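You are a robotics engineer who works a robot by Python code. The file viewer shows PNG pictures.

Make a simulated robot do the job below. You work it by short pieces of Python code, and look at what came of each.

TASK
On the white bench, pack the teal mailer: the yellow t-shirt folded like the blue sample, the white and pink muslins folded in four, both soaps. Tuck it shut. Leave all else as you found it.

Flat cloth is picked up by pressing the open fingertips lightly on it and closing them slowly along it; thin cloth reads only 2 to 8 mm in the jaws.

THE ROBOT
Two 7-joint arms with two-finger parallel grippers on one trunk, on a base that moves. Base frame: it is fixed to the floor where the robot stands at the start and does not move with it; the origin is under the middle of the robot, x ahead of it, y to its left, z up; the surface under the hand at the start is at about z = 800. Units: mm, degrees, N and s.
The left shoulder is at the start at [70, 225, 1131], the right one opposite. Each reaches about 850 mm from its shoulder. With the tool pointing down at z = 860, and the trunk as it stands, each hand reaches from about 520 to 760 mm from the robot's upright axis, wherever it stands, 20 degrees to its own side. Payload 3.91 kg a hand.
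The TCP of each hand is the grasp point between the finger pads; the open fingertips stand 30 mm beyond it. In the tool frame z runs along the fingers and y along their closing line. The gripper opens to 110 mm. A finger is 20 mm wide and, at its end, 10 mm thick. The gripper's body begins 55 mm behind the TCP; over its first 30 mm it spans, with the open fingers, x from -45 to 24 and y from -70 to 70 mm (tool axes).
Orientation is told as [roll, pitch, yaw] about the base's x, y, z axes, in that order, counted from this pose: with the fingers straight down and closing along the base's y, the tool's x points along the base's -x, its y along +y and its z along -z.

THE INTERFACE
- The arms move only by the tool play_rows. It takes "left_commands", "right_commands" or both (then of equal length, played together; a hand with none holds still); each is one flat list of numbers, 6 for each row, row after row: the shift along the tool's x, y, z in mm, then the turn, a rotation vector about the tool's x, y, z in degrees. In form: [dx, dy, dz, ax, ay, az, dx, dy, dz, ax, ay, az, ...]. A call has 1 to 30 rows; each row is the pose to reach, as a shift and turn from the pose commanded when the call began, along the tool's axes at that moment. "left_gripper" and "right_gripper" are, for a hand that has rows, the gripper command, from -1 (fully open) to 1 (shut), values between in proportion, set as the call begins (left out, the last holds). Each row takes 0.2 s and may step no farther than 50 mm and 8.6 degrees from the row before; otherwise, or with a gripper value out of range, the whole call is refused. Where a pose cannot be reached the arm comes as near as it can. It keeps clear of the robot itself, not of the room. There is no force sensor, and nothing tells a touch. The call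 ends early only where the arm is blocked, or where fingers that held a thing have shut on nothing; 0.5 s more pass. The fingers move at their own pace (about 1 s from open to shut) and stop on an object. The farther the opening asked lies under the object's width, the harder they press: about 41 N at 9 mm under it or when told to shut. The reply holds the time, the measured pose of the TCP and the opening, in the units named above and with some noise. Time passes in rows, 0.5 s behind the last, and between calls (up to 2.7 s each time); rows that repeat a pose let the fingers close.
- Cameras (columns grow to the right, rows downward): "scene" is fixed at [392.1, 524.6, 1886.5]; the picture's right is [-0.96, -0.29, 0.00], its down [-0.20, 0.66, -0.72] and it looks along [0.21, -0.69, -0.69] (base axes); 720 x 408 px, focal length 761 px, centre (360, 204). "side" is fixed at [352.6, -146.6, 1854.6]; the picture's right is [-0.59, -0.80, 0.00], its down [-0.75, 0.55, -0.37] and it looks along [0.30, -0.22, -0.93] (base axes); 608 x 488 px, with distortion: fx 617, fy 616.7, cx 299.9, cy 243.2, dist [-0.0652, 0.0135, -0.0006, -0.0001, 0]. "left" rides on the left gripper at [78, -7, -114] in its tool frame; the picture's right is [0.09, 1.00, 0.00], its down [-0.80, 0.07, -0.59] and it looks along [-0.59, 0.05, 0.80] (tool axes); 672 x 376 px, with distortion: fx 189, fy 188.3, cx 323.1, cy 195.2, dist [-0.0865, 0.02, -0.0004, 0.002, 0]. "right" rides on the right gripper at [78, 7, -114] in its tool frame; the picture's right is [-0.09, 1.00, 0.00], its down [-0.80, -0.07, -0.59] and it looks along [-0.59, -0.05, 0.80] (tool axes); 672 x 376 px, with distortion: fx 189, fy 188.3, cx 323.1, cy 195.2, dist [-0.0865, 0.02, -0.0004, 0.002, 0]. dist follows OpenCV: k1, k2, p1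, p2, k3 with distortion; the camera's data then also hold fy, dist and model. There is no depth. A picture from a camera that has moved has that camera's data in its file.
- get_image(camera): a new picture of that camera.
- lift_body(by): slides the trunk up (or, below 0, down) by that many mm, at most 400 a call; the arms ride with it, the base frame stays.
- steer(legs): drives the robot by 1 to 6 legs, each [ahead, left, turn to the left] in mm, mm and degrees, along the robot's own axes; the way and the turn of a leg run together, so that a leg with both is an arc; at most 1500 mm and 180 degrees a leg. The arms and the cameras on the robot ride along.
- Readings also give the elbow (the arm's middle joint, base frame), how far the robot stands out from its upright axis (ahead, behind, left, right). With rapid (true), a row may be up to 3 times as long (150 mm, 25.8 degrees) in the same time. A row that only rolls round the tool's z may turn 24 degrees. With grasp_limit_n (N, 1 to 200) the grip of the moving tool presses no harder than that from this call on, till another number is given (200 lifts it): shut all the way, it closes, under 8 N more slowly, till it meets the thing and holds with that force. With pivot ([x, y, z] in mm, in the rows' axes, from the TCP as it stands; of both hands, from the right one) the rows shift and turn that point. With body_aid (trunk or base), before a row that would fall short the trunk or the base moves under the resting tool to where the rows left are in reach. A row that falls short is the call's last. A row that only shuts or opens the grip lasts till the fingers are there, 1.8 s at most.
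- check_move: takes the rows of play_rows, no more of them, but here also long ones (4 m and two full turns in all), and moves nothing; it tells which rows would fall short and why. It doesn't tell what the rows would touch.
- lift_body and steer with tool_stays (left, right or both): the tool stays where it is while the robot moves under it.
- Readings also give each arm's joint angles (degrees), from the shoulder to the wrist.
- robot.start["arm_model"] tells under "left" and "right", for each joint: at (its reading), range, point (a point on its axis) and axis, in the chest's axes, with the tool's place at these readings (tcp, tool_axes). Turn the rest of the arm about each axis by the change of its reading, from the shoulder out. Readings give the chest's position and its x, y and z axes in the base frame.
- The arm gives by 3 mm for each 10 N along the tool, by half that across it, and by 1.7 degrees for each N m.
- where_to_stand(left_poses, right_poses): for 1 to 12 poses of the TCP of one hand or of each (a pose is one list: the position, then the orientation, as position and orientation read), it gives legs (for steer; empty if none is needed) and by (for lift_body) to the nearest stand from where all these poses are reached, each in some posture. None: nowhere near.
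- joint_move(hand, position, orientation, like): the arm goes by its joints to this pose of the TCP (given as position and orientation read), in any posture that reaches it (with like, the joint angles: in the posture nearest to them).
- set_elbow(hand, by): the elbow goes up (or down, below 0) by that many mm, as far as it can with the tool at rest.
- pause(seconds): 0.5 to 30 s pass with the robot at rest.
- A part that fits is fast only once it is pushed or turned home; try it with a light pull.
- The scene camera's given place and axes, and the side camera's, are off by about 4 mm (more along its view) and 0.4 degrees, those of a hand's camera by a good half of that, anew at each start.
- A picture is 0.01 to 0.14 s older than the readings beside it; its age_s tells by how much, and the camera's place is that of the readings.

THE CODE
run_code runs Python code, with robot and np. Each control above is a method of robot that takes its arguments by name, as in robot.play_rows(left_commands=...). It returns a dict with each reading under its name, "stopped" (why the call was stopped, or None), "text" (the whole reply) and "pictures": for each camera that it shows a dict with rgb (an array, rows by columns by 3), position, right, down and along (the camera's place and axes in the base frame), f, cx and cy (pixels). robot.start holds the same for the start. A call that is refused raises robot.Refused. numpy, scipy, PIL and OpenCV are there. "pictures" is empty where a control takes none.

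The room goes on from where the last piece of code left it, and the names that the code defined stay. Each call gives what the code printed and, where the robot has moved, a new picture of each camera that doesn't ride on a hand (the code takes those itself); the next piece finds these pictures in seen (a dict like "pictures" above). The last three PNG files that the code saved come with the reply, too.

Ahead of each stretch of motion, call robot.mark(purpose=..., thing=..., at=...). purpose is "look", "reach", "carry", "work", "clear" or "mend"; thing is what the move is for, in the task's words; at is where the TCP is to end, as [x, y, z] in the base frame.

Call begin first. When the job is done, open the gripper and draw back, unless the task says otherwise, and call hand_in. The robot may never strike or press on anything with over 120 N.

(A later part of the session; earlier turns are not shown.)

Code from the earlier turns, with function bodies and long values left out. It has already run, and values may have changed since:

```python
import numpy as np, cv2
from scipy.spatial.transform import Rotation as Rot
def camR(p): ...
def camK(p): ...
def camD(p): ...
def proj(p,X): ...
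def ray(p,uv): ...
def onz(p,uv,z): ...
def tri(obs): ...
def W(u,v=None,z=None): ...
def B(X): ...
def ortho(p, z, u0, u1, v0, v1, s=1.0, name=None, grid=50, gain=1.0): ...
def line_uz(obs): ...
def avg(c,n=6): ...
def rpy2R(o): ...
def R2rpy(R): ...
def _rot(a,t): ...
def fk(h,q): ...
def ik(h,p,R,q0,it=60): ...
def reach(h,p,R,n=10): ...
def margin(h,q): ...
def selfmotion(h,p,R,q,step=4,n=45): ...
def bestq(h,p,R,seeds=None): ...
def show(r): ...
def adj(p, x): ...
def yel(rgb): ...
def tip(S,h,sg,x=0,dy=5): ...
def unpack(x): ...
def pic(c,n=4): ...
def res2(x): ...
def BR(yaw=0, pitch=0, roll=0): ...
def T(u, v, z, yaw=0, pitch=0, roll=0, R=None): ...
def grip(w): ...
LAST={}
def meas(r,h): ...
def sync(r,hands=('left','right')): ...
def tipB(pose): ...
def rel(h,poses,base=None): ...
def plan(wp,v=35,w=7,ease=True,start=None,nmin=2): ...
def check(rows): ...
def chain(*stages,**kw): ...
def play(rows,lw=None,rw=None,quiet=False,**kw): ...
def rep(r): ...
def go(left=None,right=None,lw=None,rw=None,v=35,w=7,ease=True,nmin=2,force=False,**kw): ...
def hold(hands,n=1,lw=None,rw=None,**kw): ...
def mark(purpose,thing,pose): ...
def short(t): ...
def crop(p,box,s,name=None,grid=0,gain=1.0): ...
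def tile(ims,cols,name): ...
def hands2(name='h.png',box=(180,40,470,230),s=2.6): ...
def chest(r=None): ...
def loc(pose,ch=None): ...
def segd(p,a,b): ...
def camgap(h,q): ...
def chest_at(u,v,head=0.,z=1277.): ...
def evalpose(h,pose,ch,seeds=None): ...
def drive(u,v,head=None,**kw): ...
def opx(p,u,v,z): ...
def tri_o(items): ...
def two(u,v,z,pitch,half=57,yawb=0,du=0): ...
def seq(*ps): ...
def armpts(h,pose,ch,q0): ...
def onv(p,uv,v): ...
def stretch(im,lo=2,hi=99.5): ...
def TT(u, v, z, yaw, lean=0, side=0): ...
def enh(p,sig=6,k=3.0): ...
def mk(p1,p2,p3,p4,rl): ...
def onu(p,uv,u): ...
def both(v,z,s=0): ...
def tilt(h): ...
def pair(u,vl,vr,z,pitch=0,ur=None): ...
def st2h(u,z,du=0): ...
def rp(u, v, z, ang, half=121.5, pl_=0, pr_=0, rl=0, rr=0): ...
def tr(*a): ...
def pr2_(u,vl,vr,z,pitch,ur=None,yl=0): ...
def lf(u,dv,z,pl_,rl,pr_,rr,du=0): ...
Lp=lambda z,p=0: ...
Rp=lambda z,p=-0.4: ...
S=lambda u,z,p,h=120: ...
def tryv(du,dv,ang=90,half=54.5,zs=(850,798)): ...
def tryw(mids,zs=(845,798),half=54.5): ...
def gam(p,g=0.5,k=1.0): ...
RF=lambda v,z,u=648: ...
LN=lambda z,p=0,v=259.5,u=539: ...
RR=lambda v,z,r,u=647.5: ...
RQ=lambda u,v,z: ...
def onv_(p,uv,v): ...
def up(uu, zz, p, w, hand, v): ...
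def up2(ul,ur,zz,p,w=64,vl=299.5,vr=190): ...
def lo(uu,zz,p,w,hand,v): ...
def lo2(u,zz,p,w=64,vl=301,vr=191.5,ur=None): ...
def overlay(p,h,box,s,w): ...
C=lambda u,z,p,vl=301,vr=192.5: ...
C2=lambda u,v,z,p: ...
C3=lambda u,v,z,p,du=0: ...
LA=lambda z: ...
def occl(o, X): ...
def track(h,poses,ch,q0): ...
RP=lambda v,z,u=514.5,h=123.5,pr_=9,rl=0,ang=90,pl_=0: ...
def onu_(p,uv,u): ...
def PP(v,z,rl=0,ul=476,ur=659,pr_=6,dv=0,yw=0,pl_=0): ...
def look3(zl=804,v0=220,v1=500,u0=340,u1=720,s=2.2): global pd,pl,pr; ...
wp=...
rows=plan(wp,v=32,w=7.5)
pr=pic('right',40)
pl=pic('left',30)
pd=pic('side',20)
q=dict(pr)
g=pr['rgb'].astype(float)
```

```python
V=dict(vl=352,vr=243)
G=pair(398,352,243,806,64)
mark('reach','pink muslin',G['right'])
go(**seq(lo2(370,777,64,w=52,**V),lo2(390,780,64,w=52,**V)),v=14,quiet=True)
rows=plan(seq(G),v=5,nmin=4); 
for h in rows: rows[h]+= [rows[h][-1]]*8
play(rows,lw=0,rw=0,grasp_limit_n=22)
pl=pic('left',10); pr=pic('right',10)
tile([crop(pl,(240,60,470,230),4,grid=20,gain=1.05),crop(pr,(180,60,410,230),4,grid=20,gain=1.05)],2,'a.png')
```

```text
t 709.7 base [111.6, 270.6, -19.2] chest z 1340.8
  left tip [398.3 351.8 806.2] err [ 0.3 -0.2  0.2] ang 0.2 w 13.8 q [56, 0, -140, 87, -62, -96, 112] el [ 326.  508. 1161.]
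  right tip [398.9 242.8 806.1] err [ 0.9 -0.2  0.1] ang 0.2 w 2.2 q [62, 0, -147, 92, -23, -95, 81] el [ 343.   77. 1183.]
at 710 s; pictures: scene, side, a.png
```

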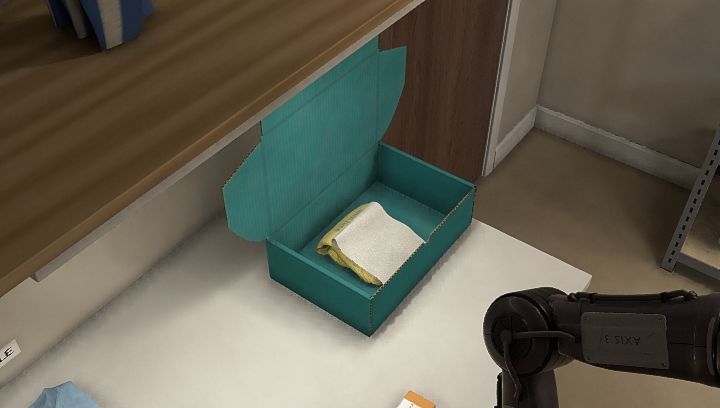

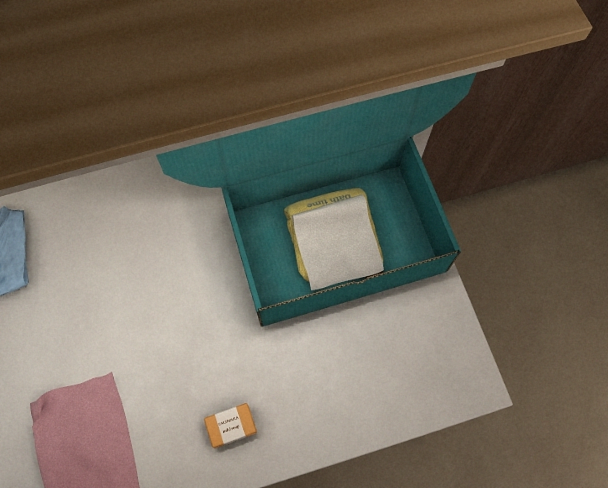

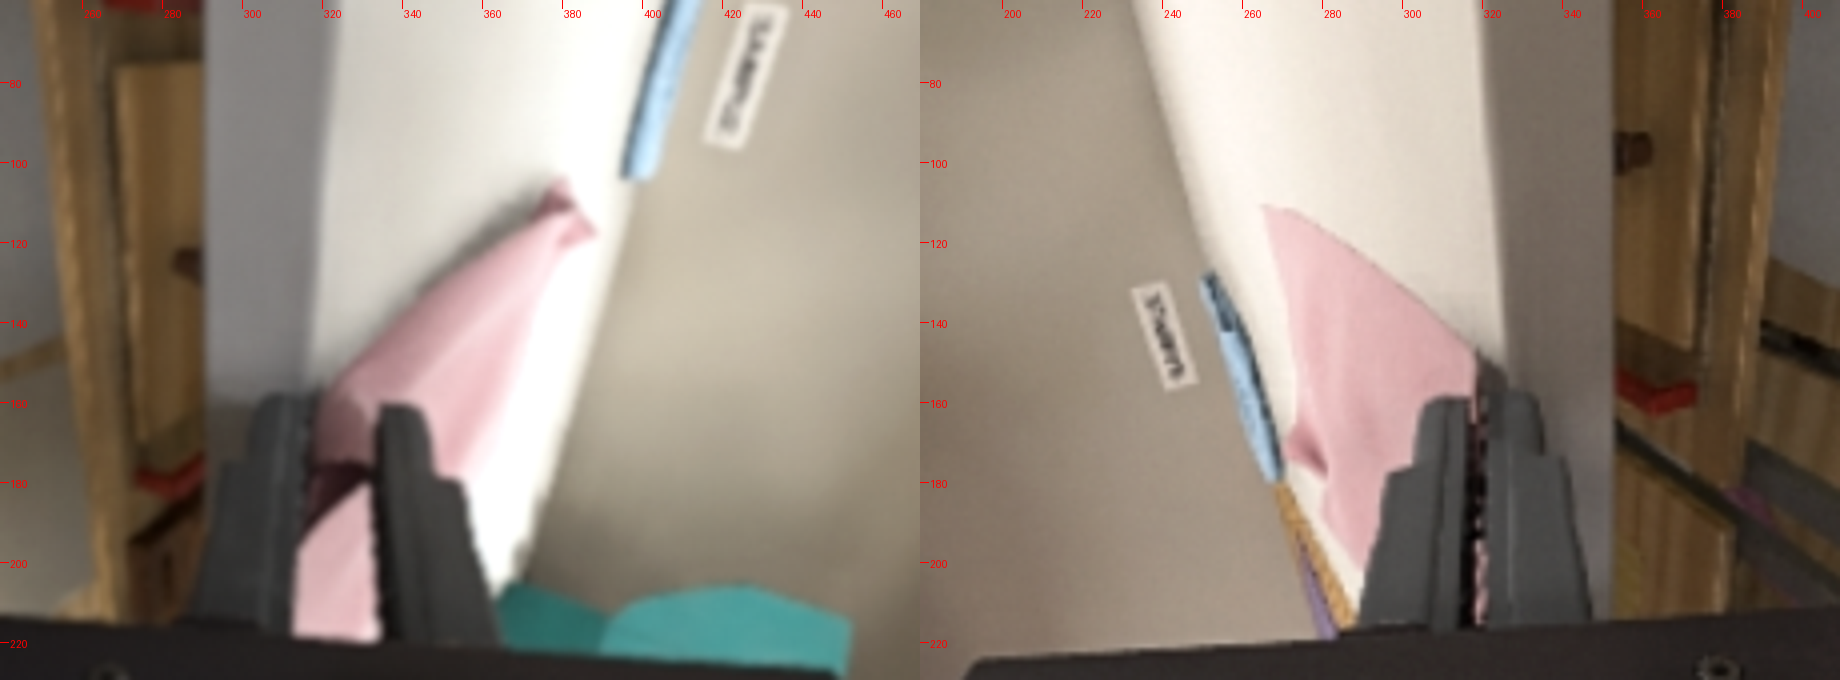

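```python
def spl(P,ang):
    R=P[1]@Rot.from_euler('y',ang,degrees=True).as_matrix(); tip=P[0]+30*P[1][:,2]
    return (tip-30*R[:,2],R)
def CS(u,v,z,p,du=0): # v: middle of the pair; the left hand is splayed
    return {'left':spl(T(u+du,v+47,z,yaw=-90,pitch=p),-10),'right':T(u-du,v-47,z,yaw=90,pitch=p)}
G=CS(398,290,806,64)
print(tipB(G['left']).round(1),B(G['left'][0]-55*G['left'][1][:,2]).round(1))
mark('mend','pink muslin',G['left'])
hold(['left'],2,lw=30,quiet=True)
go(left=[G['left']],v=8,w=4)
hold(['left'],6,lw=0,grasp_limit_n=22)
pl=pic('left',10); pr=pic('right',10)
tile([crop(pl,(240,60,470,230),4,grid=20,gain=1.05),crop(pr,(180,60,410,230),4,grid=20,gain=1.05)],2,'a.png')
```

```text
[398. 337. 806.] [322.8 351.8 842.7]
Traceback (most recent call last):
  File "code316", line 10, in <module>
    go(left=[G['left']],v=8,w=4)
    ~~^^^^^^^^^^^^^^^^^^^^^^^^^^
RuntimeError: not moved: left hand would fall short: row 4 (row 4: joint 3, 5 at its end (1 is at the shoulder); short by 4.0 mm and 4.0 degrees; another posture of the arm reaches the last pose; with body_aid the robot looks for a place from which the rows are in reach)
at 711 s; pictures: scene, side
```

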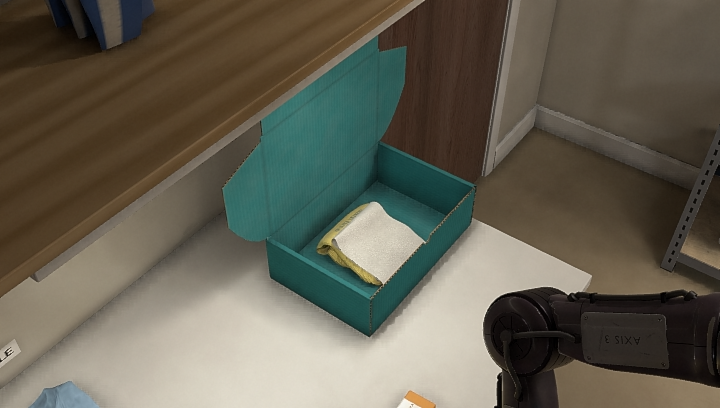

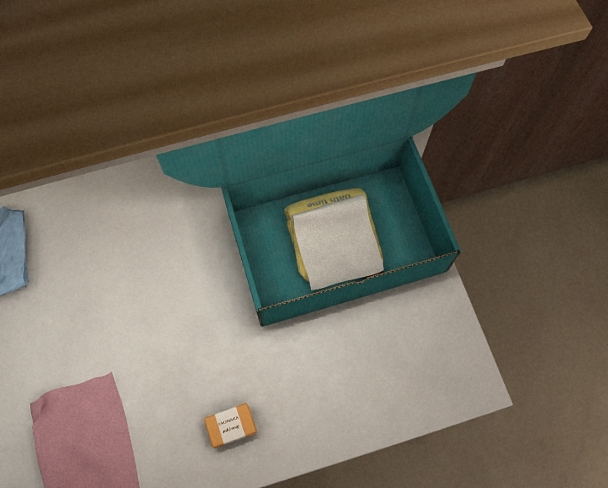

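```python
r=LAST['r']; print(r['left_joint angles'],r['right_joint angles'],r['left_gripper_width'])
ch=chest_at(14.9,292.2,-19.2,1340.8)
for a in (0,-5,-7,-10):
    P=spl(T(398,352+85*np.sin(np.radians(a)),806,yaw=-90,pitch=64),a)
    p,R=loc(P,ch); q,e=ik('left',p,R,r['left_joint angles'])
    print(a,round(e,1),q.round())
    if e<1:
        c=selfmotion('left',p,R,q,8,12)
        for x in sorted(c,key=lambda x:x[0])[::2]: print('    ',x.round(),round(margin('left',x).min()),round(camgap('left',x)), fk('left',x)[2][3].round())
    print(check(plan({'left':[P]},v=8,w=4))[:90])
```

```text
[56.1, 0.5, -139.6, 87.4, -62.4, -96.5, 112.3] [61.5, 0.5, -147.4, 92.4, -23.3, -94.7, 80.9] 29.8
0 0.1 [  56.   -0. -140.   87.  -62.  -95.  112.]
     [  53.   -2. -137.   82.  -80.  -97.  127.] 4 146 [ 296.  205. -193.]
     [  55.   -1. -139.   85.  -68.  -96.  117.] 8 141 [ 305.  210. -183.]
     [  57.   -0. -141.   88.  -56.  -95.  108.] 6 135 [ 312.  214. -174.]
     [  59.    0. -144.   90.  -44.  -94.   98.] 3 128 [ 318.  217. -165.]
every row is in reach
-5 1.9 [  55.   -7. -145.   83.  -82.  -94.  136.]
every row is in reach
-7 6.7 [  55.   -6. -145.   83.  -82.  -95.  136.]
every row is in reach
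-10 14.0 [  55.   -6. -145.   84.  -82.  -97.  136.]
left hand would fall short: row 4 (row 4: joint 3, 5 at its end (1 is at the shoulder); sh
at 711 s; pictures: scene, side
```

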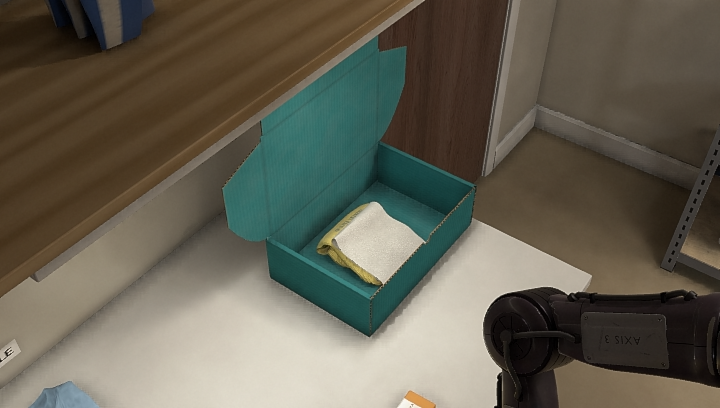

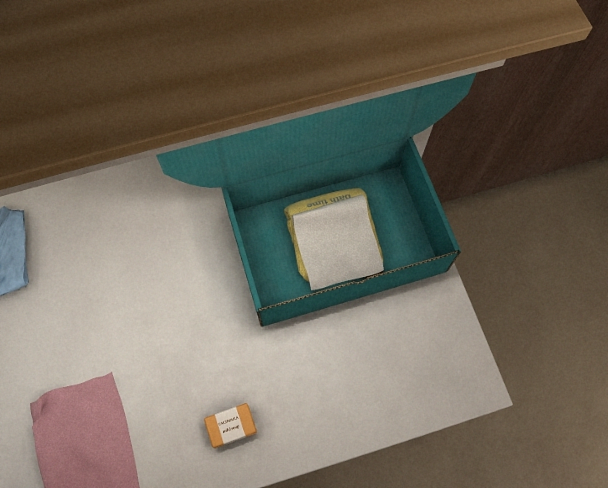

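```python
for p_ in (56,60):
  for a in (-4,-6,-8):
    for v in (337,341):
        P=spl(T(398,v,806,yaw=-90,pitch=p_),a)
        p,R=loc(P,ch); q,e=ik('left',p,R,r['left_joint angles'])
        print(p_,a,v,round(e,1),round(margin('left',q).min()),check(plan({'left':[P]},v=8,w=4))[:100])
```

```text
56 -4 337 2.5 2 every row is in reach
56 -4 341 3.5 2 every row is in reach
56 -6 337 10.2 2 every row is in reach
56 -6 341 11.3 2 every row is in reach
56 -8 337 17.2 2 left hand would fall short: row 4, 5 (row 4: joint 3 at its end (1 is at the shoulder); short by 3.0
56 -8 341 18.0 2 left hand would fall short: row 4, 5 (row 4: joint 3 at its end (1 is at the shoulder); short by 2.0
60 -4 337 1.6 2 every row is in reach
60 -4 341 2.3 2 every row is in reach
60 -6 337 8.0 2 every row is in reach
60 -6 341 9.0 2 every row is in reach
60 -8 337 14.6 2 left hand would fall short: row 4 (row 4: joint 3 at its end (1 is at the shoulder); short by 4.0 mm
60 -8 341 14.9 2 left hand would fall short: row 4 (row 4: joint 3 at its end (1 is at the shoulder); short by 3.0 mm
at 711 s; pictures: scene, side
```

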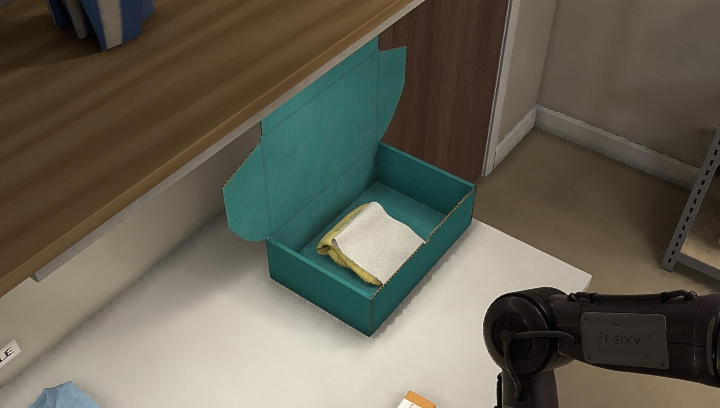

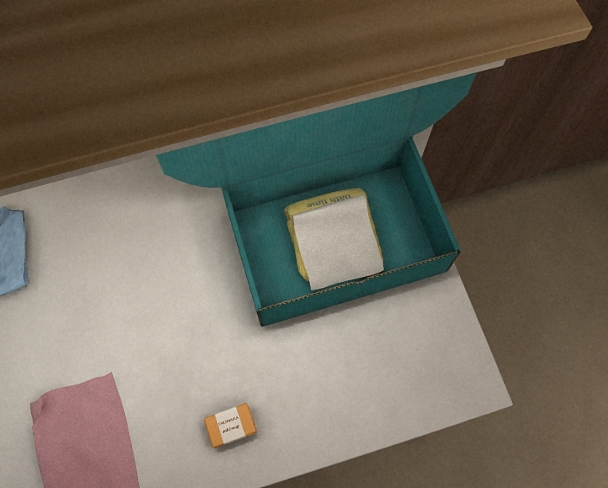

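```python
def CS(u,v,z,p,du=0): # v: middle of the pair; the left hand is splayed
    return {'left':spl(T(u+du,v+47,z,yaw=-90,pitch=p),-4),'right':T(u-du,v-47,z,yaw=90,pitch=p)}
G=CS(398,290,806,64)
mark('mend','pink muslin',G['left'])
go(left=[G['left']],v=8,w=4)
hold(['left'],6,lw=0,grasp_limit_n=22)
pl=pic('left',10); pr=pic('right',10)
tile([crop(pl,(240,60,470,230),4,grid=20,gain=1.05),crop(pr,(180,60,410,230),4,grid=20,gain=1.05)],2,'a.png')
```

```text
t 711.9 base [111.6, 270.6, -19.2] chest z 1340.8
  left tip [398.2 336.6 806.1] err [ 0.2 -0.4  0.1] ang 0.3 w 29.8 q [58, -4, -144, 87, -61, -94, 115] el [ 332.  487. 1170.]
  right tip [398.9 242.7 806.1] err [ 0.9 -0.3  0.1] ang 0.2 w 2.2 q [62, 0, -147, 92, -23, -95, 81] el [ 343.   77. 1183.]
t 714.7 base [111.6, 270.6, -19.2] chest z 1340.8
  left tip [398.3 336.8 806.1] err [ 0.3 -0.2  0.1] ang 0.2 w 4.6 q [58, -4, -145, 87, -61, -94, 115] el [ 332.  487. 1171.]
  right tip [398.9 242.7 806.1] err [ 0.9 -0.3  0.1] ang 0.2 w 2.2 q [62, 0, -147, 92, -23, -95, 81] el [ 343.   77. 1183.]
at 715 s; pictures: scene, side, a.png
```

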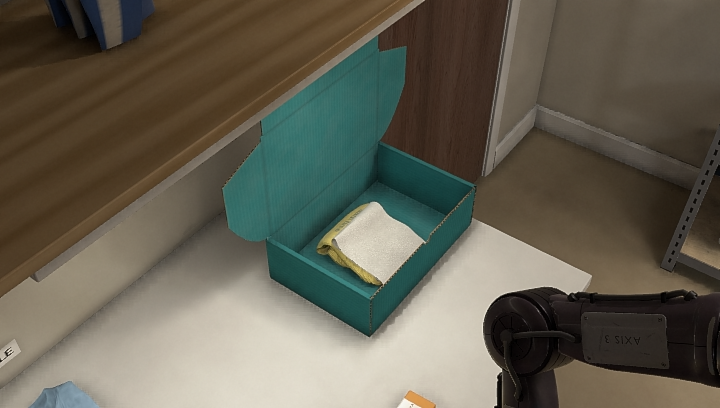

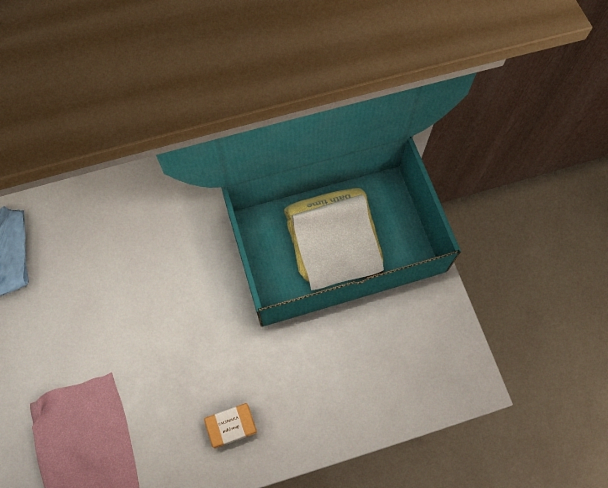

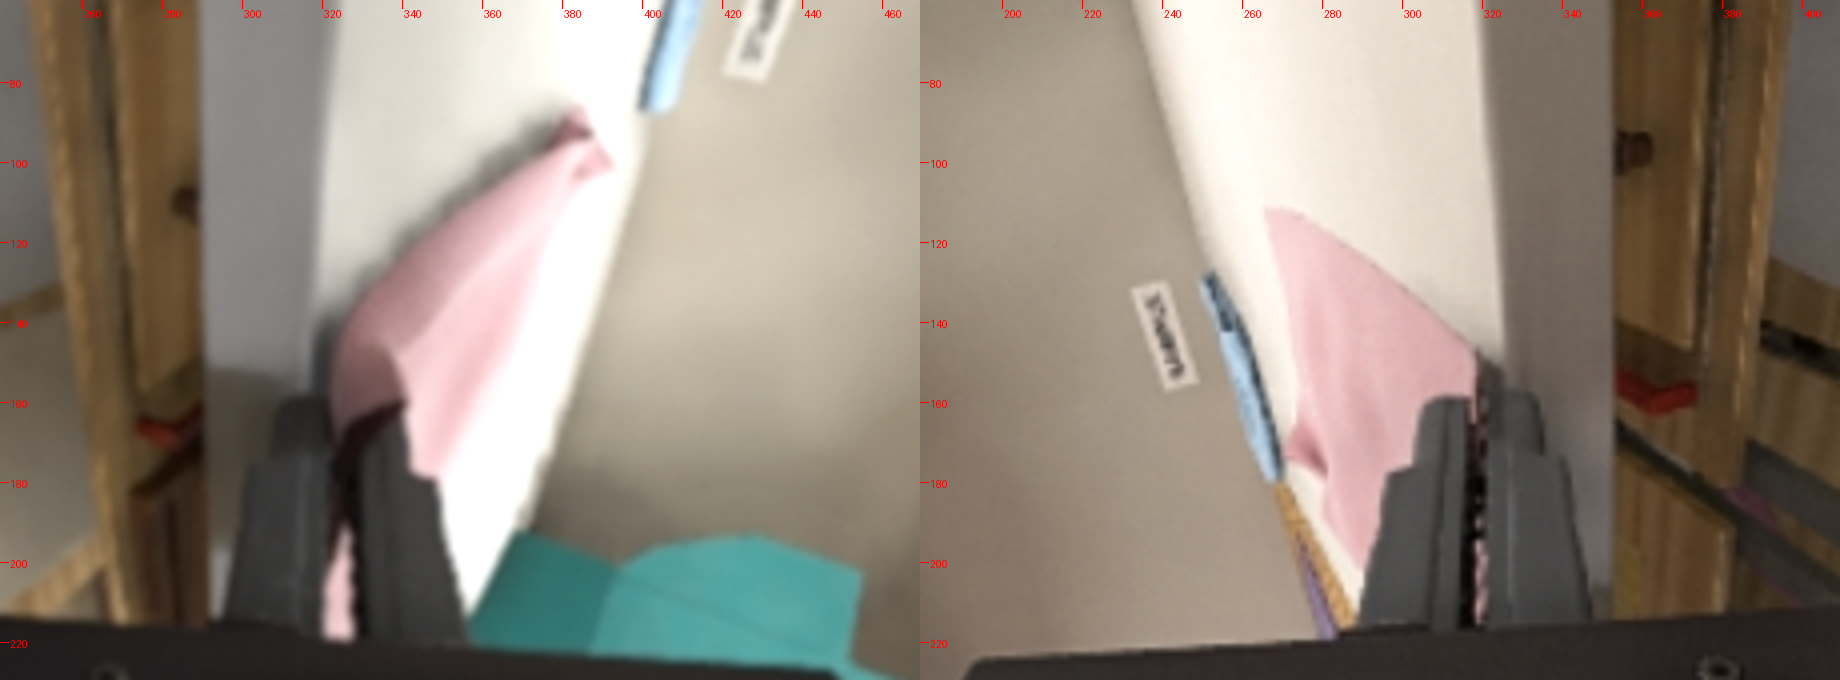

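```python
wp=seq(CS(408,290,832,61),CS(440,290,900,51))
mark('work','pink muslin',wp['right'][-1])
go(**wp,v=[12,22])
pl=pic('left',10); pr=pic('right',10)
tile([crop(pl,(200,60,430,230),4,grid=20,gain=1.05),crop(pr,(220,60,450,230),4,grid=20,gain=1.05)],2,'a.png')
```

```text
t 717.0 base [111.6, 270.6, -19.2] chest z 1341.3
  left tip [440.1 336.5 900.1] err [ 0.1 -0.5  0.1] ang 0.3 w 2.4 q [83, 3, -136, 111, -67, -72, 116] el [ 382.  519. 1290.]
  right tip [440.7 242.8 900.3] err [ 0.7 -0.2  0.3] ang 0.2 w 2.2 q [70, 23, -122, 113, -38, -83, 67] el [ 349.  -33. 1235.]
at 717 s; pictures: scene, side, a.png
```

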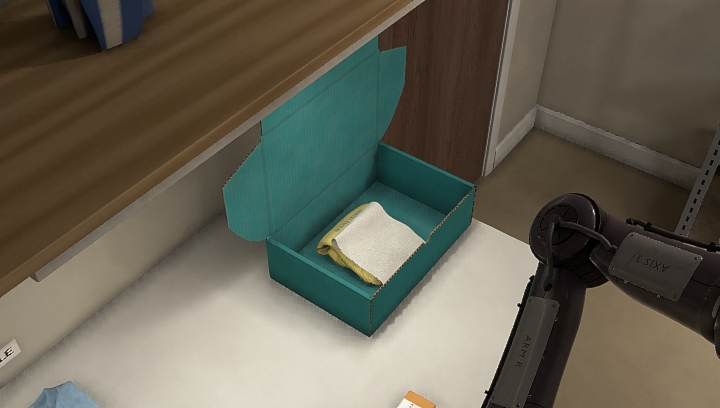

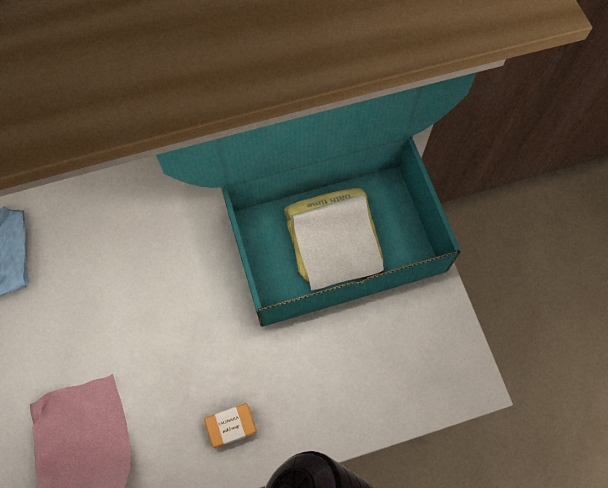

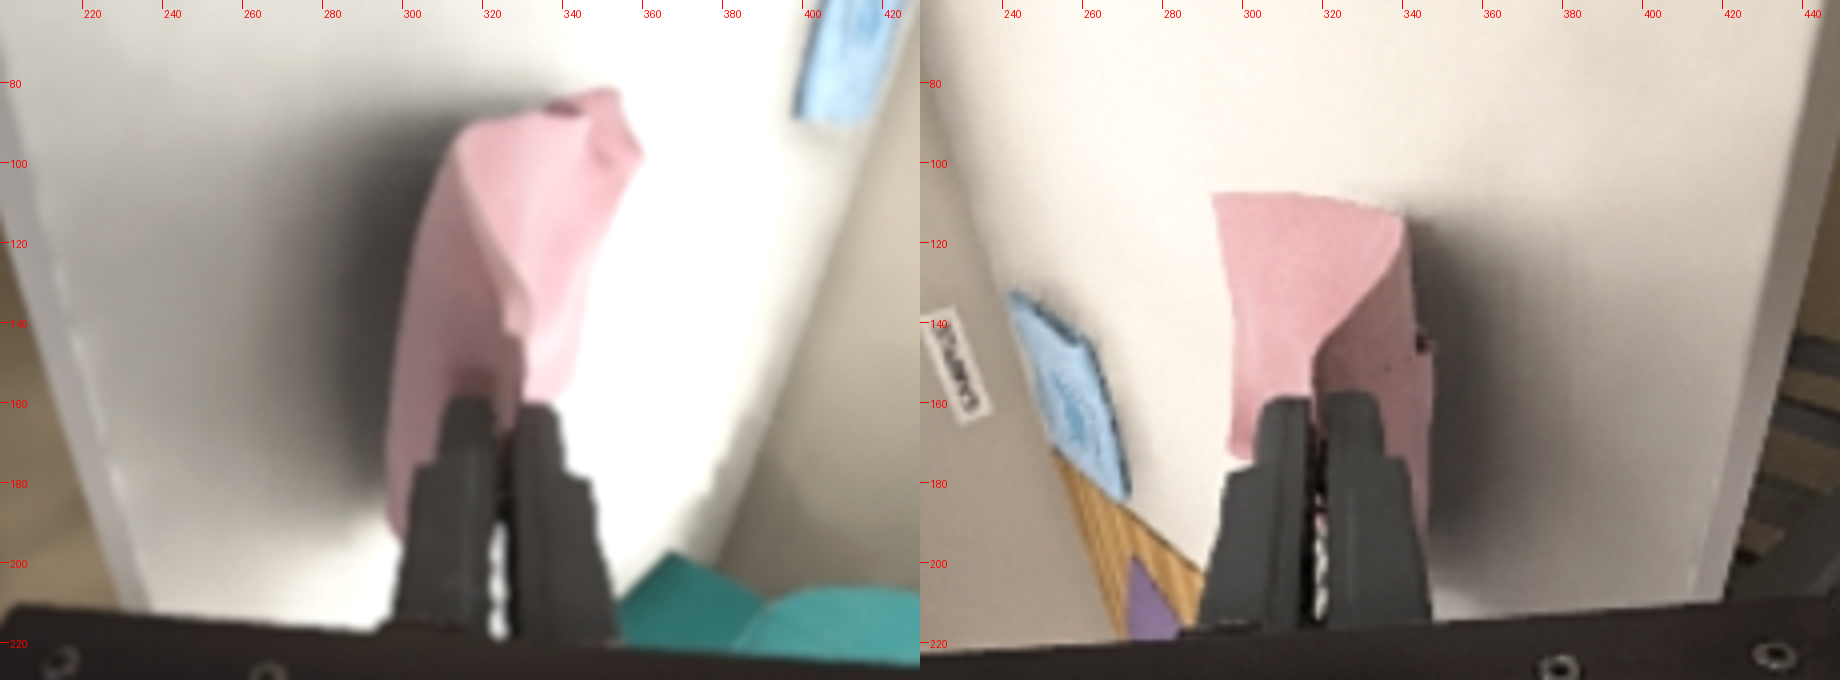

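```python
wp=seq(CS(500,290,990,43),CS(560,290,1090,40),CS(575,290,1198,44))
rows=plan(wp,v=28,w=7); t=check(rows); print(t)
if 'every row' in t:
    mark('carry','pink muslin',wp['right'][-1]); play(rows)
pl=pic('left',4); pr=pic('right',4); pd=pic('side',4); ps=pic('scene',4)
tile([crop(pl,(180,60,410,230),4,grid=20,gain=1.15),crop(pr,(240,60,470,230),4,grid=20,gain=1.15)],2,'a.png')
```

```text
every row is in reach
t 722.1 base [111.6, 270.6, -19.2] chest z 1341.4
  left tip [ 574.4  337.3 1198. ] err [-0.6  0.3 -0. ] ang 0.3 w 2.4 q [125, 25, -110, 115, -67, -18, 88] el [ 320.  628. 1495.]
  right tip [ 574.9  242.4 1198.5] err [-0.1 -0.6  0.5] ang 0.2 w 2.2 q [30, 1, -27, 119, -19, -106, -45] el [ 253.   71. 1091.]
at 722 s; pictures: scene, side, a.png
```

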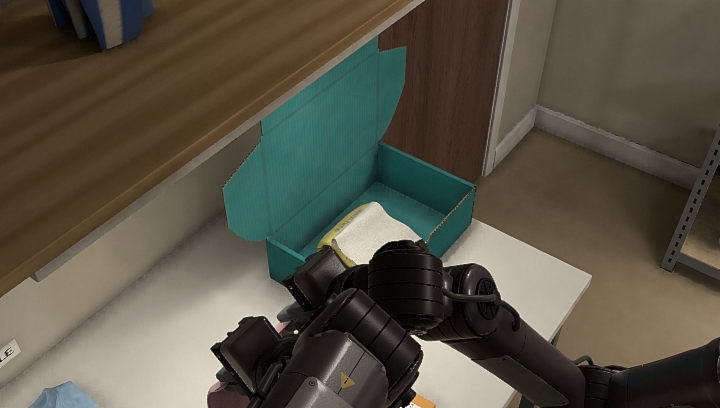

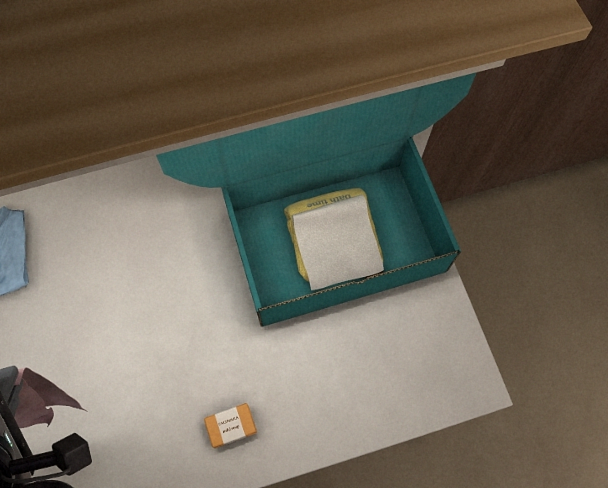

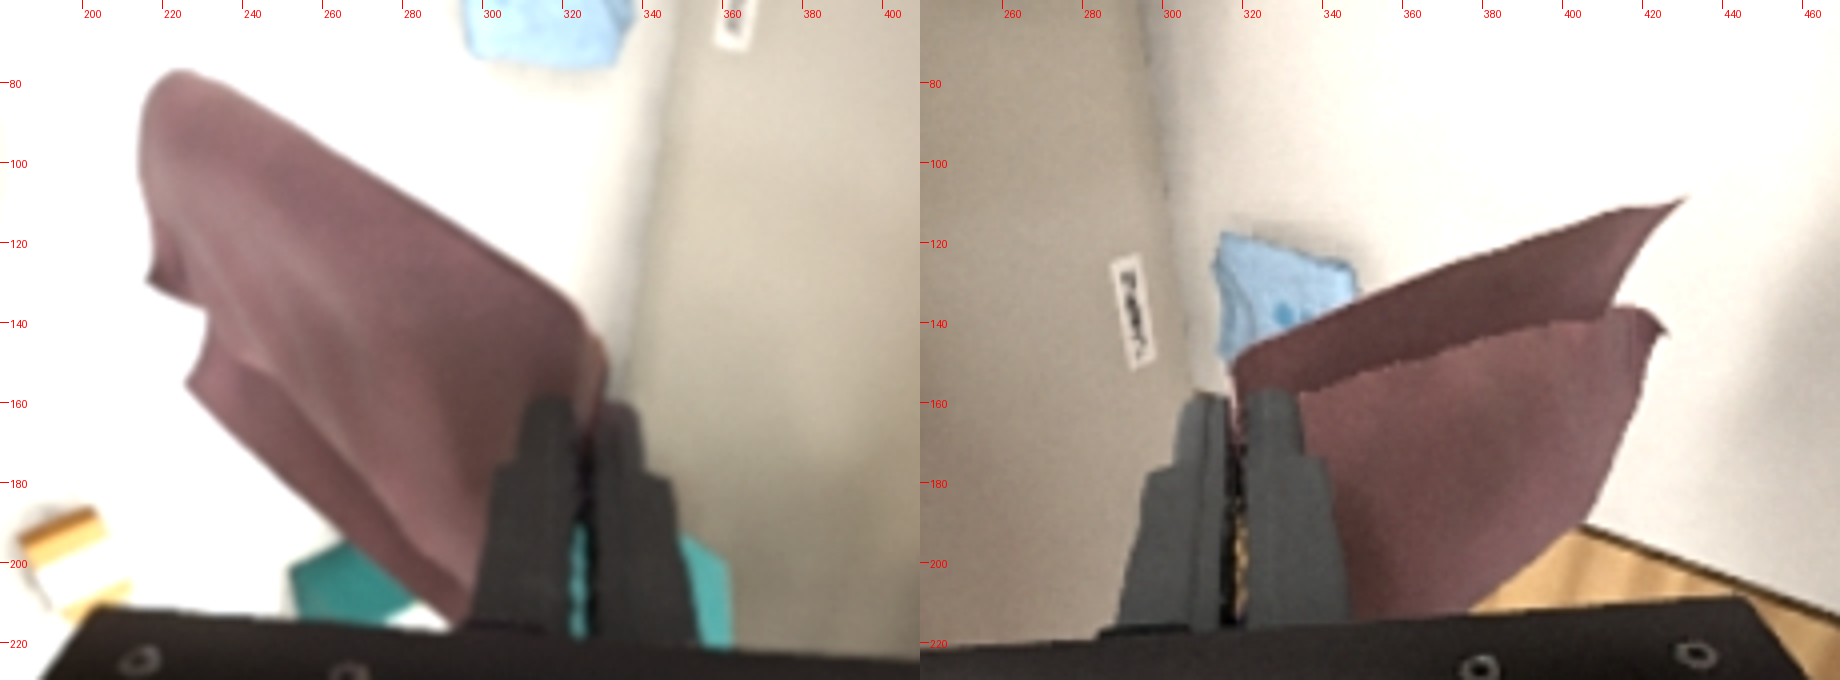

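```python
pl=pic('left',6); pr=pic('right',6); pd=pic('side',6)
tile([crop(pl,(200,60,350,230),4.5,grid=20,gain=1.5),crop(pr,(300,80,450,230),4.5,grid=20,gain=1.5),crop(pd,(0,355,100,445),6,grid=10,gain=1.8)],3,'a.png')
```

```text
at 722 s; pictures: none, as the robot has not moved
```

View /workdir/runs/start0/a.png

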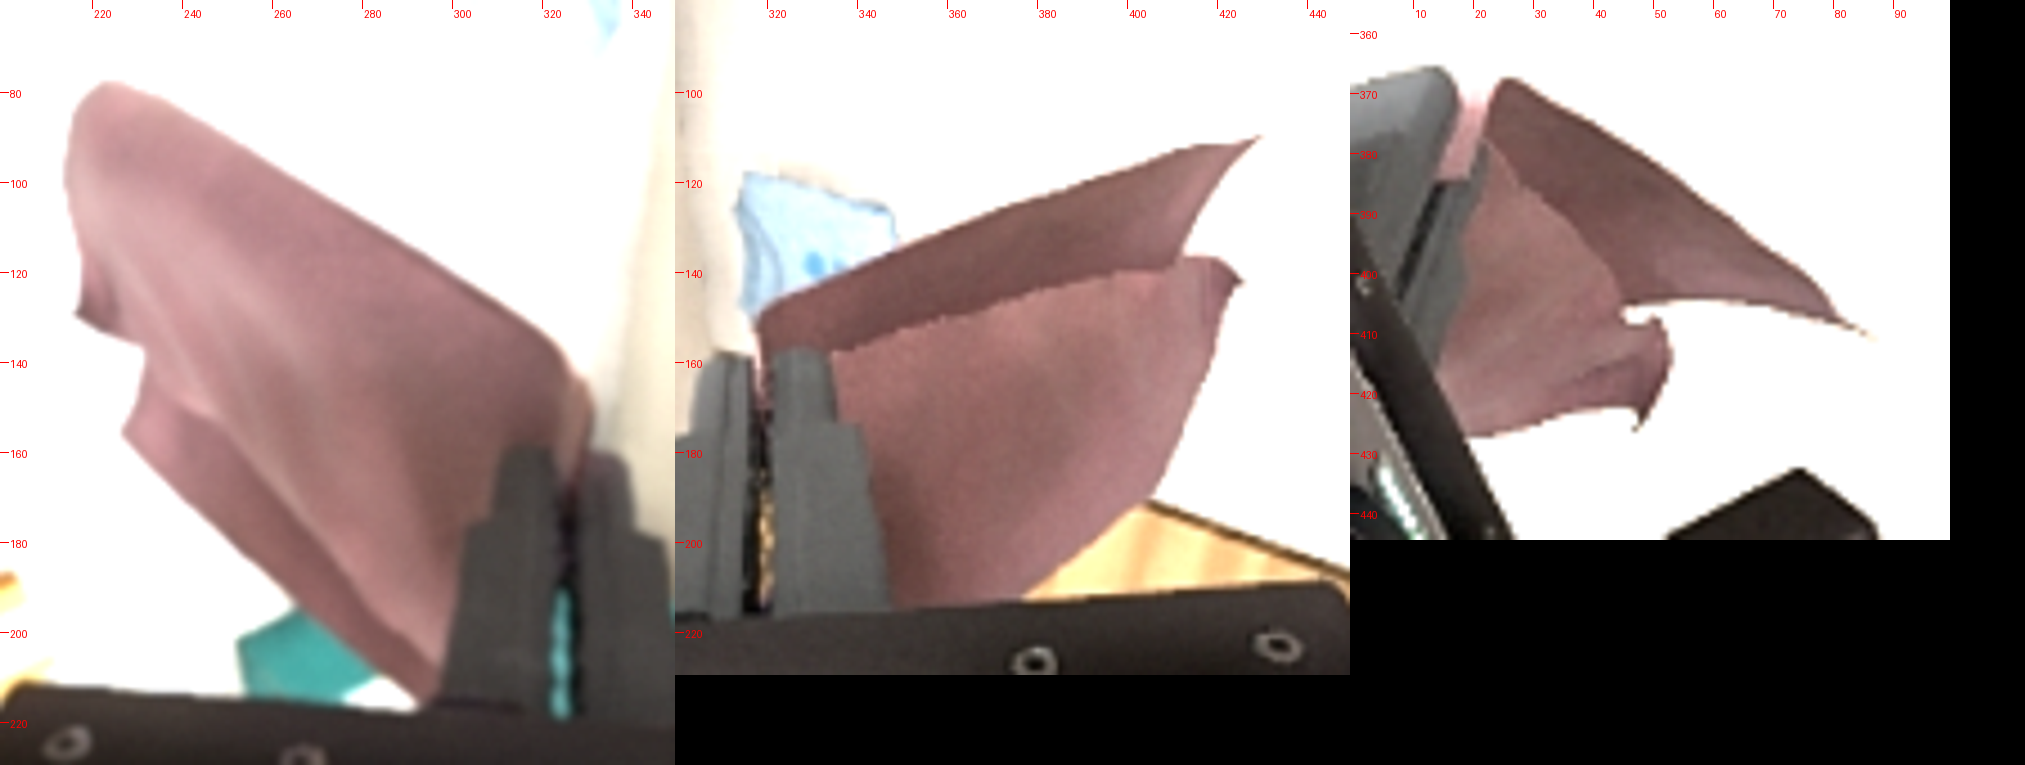

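```python
print('upper corner');tr((pr,(430,110)),(pl,(226,156)),(pd,(86,410)))
print('lower corner');tr((pr,(426,142)),(pl,(216,129)),(pd,(47,426)))
print('lower edge bend');tr((pr,(418,137)),(pd,(50,408)))
print('fold bottom');tr((pr,(405,190)),(pl,(218,82)))
for uv in ((336,157),(360,149),(380,143),(400,139)):
    print(uv,onu_(pr,uv,580).round())
for uv in ((320,148),(360,130),(400,115)):
    print('upper',uv,onu_(pr,uv,585).round())
for uv in ((322,138),(280,108),(240,84)):
    print('fold',uv,onu_(pl,uv,580).round())
```

```text
upper corner
[568. 242. 952.] [0.5, 0.4, 0.9] from hand 246
lower corner
[562. 297. 955.] [2.7, 0.6, 3.0] from hand 249
lower edge bend
[596. 310. 899.] [0.6, 0.6] from hand 308
fold bottom
[569. 375. 998.] [0.3, 0.3] from hand 240
(336, 157) [ 580.  242. 1171.]
(360, 149) [ 580.  248. 1132.]
(380, 143) [ 580.  256. 1088.]
(400, 139) [ 580.  270. 1028.]
upper (320, 148) [ 585.  228. 1186.]
upper (360, 130) [ 585.  230. 1125.]
upper (400, 115) [ 585.  236. 1027.]
fold (322, 138) [ 580.  362. 1188.]
fold (280, 108) [ 580.  371. 1127.]
fold (240, 84) [ 580.  378. 1041.]
at 722 s; pictures: none, as the robot has not moved
```

```python
pl=pic('left',8); pr=pic('right',8); pd=pic('side',8); ps=pic('scene',8)
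tile([ortho(q,953,520,640,220,420,4.2,grid=20,gain=1.5) for q in (pl,pr,pd,ps)],2,'a.png')
```

```text
at 722 s; pictures: a.png
```

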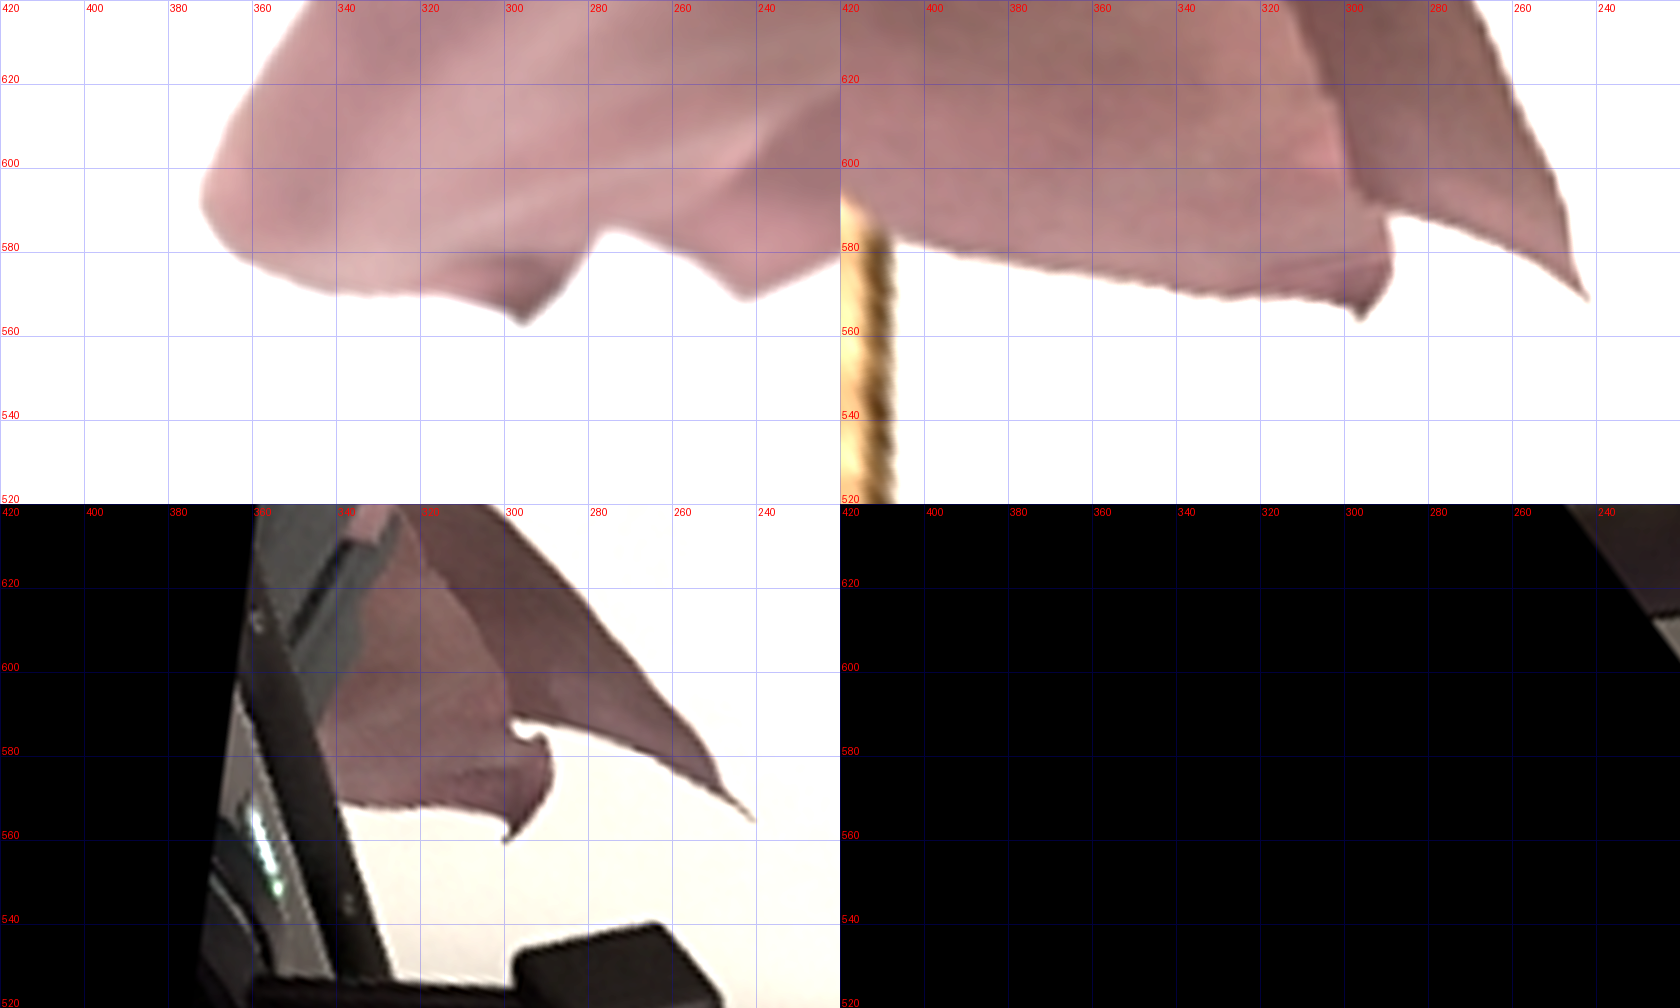

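```python
pd=pic('side',12); ps=pic('scene',12)
tile([crop(enh(pd,8,1.5),(270,175,400,305),6.5,grid=10),crop(enh(ps,8,1.5),(300,185,440,300),6.5,grid=10)],2,'a.png')
```

```text
at 722 s; pictures: a.png
```

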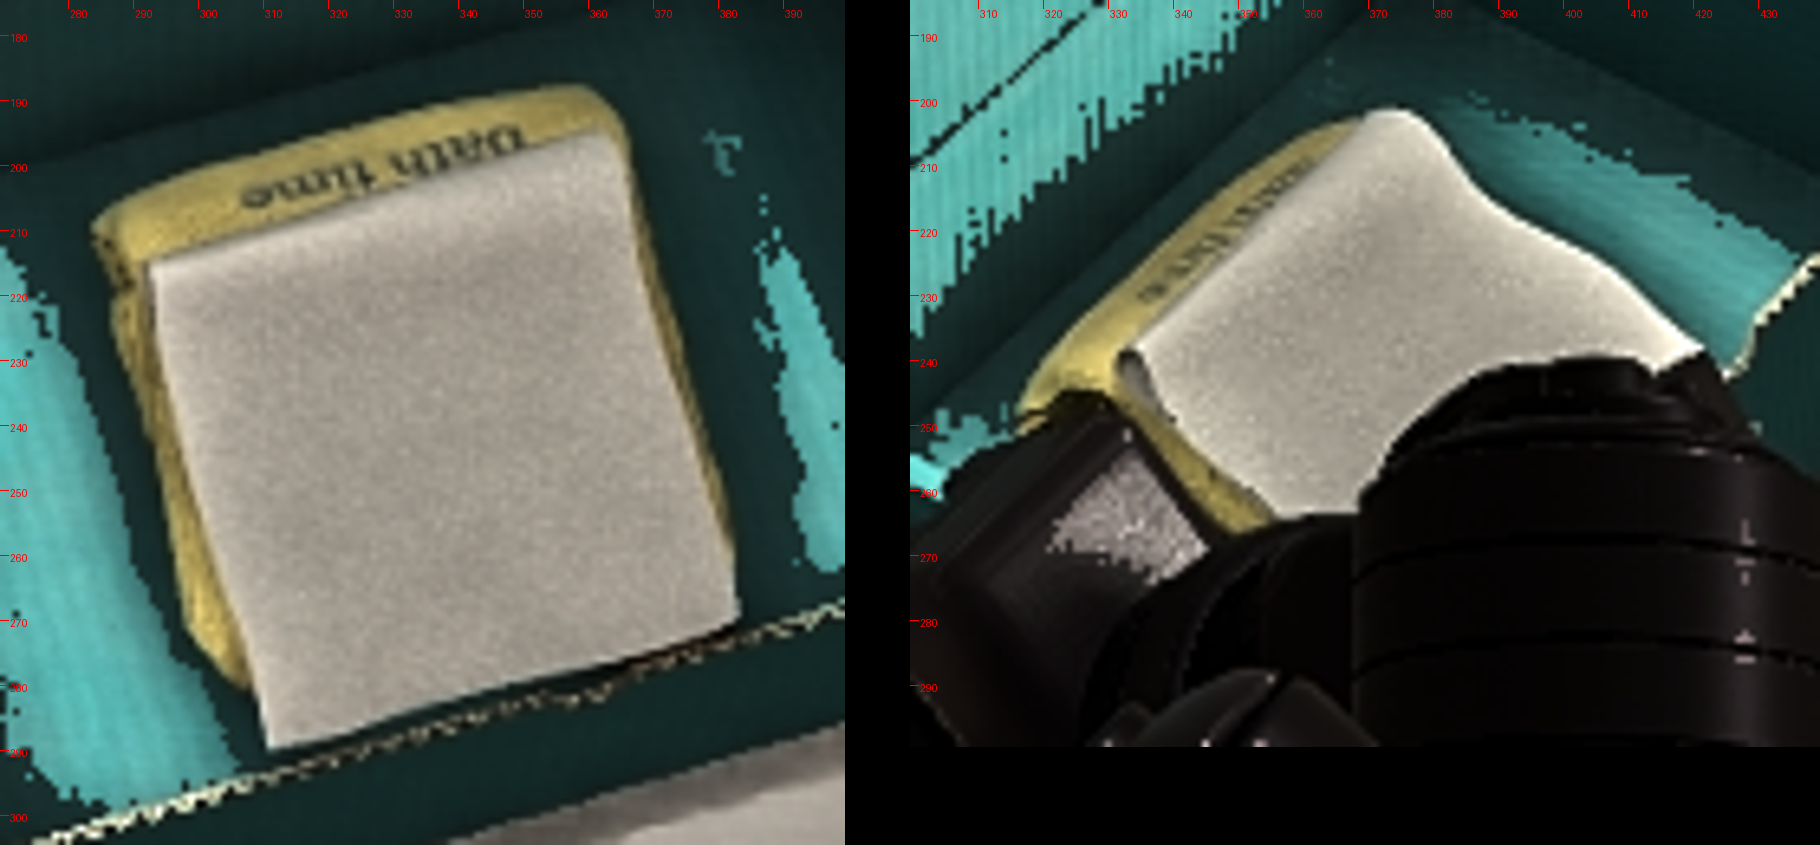

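```python
for uv in ((375,201),(381,207),(388,214),(398,220),(408,227),(421,238)):
    print('right',uv,onv_(ps,uv,-275).round())
for uv in ((334,238),(340,251),(347,257),(355,264)):
    print('left',uv,onv_(ps,uv,-138).round())
tr((pd,(293,215)),(ps,(333,238)));tr((pd,(364,196)),(ps,(373,201)))
print(B(onz(pd,(311,289.5),815)).round(),B(onz(pd,(383,269.5),815)).round(),B(onz(pd,(284,209),830)).round(),B(onz(pd,(360,188),830)).round())
```

```text
right (375, 201) [ 814. -275.  852.]
right (381, 207) [ 799. -275.  844.]
right (388, 214) [ 782. -275.  835.]
right (398, 220) [ 758. -275.  832.]
right (408, 227) [ 734. -275.  827.]
right (421, 238) [ 703. -275.  816.]
left (334, 238) [ 810. -138.  864.]
left (340, 251) [ 797. -138.  837.]
left (347, 257) [ 780. -138.  831.]
left (355, 264) [ 761. -138.  824.]
[ 816. -142.  857.] [0.4, 0.4] from hand 568
[ 820. -277.  847.] [0.2, 0.2] from hand 674
[ 688. -136.  815.] [ 686. -270.  815.] [ 845. -133.  830.] [ 845. -280.  830.]
at 722 s; pictures: none, as the robot has not moved
```

```python
mark('carry','pink muslin',CS(710,-218,1198,44)['right'])
r=drive(138,-215,-19.5)
pl=pic('left',3); pr=pic('right',3); pd=pic('side',3)
tile([crop(pl,(150,40,410,230),3.5,grid=20,gain=1.15),crop(pr,(240,60,500,250),3.5,grid=20,gain=1.15)],2,'a.png')
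VC=-218
path1=[(696,1115,40),(695,1072,37),(730,1057,35),(786,1014,33),(842,964,32)]
path2=[(812,960,29),(777,938,25),(751,903,21),(738,872,17),(735,854,16)]
rows=plan(seq(*[CS(u,VC,z,p) for u,z,p in path1+path2]),v=22,w=7); print(len(rows['left']),check(rows))
```

```text
base uv [ 137.9 -209.1] heading -19.7
t 725.9 base [60.2, -243.1, -19.7] chest z 1341.4
  left tip [ 696.2 -171.9 1198.2] err [0. 0. 0.] ang 0.0 w 2.4 q [125, 25, -110, 115, -67, -18, 88] el [ 443.  121. 1495.]
  right tip [ 696.  -266.3 1198.1] err [0. 0. 0.] ang 0.0 w 2.2 q [30, 1, -27, 119, -19, -106, -45] el [ 373. -436. 1091.]
23 every row is in reach
at 726 s; pictures: scene, side, a.png
```

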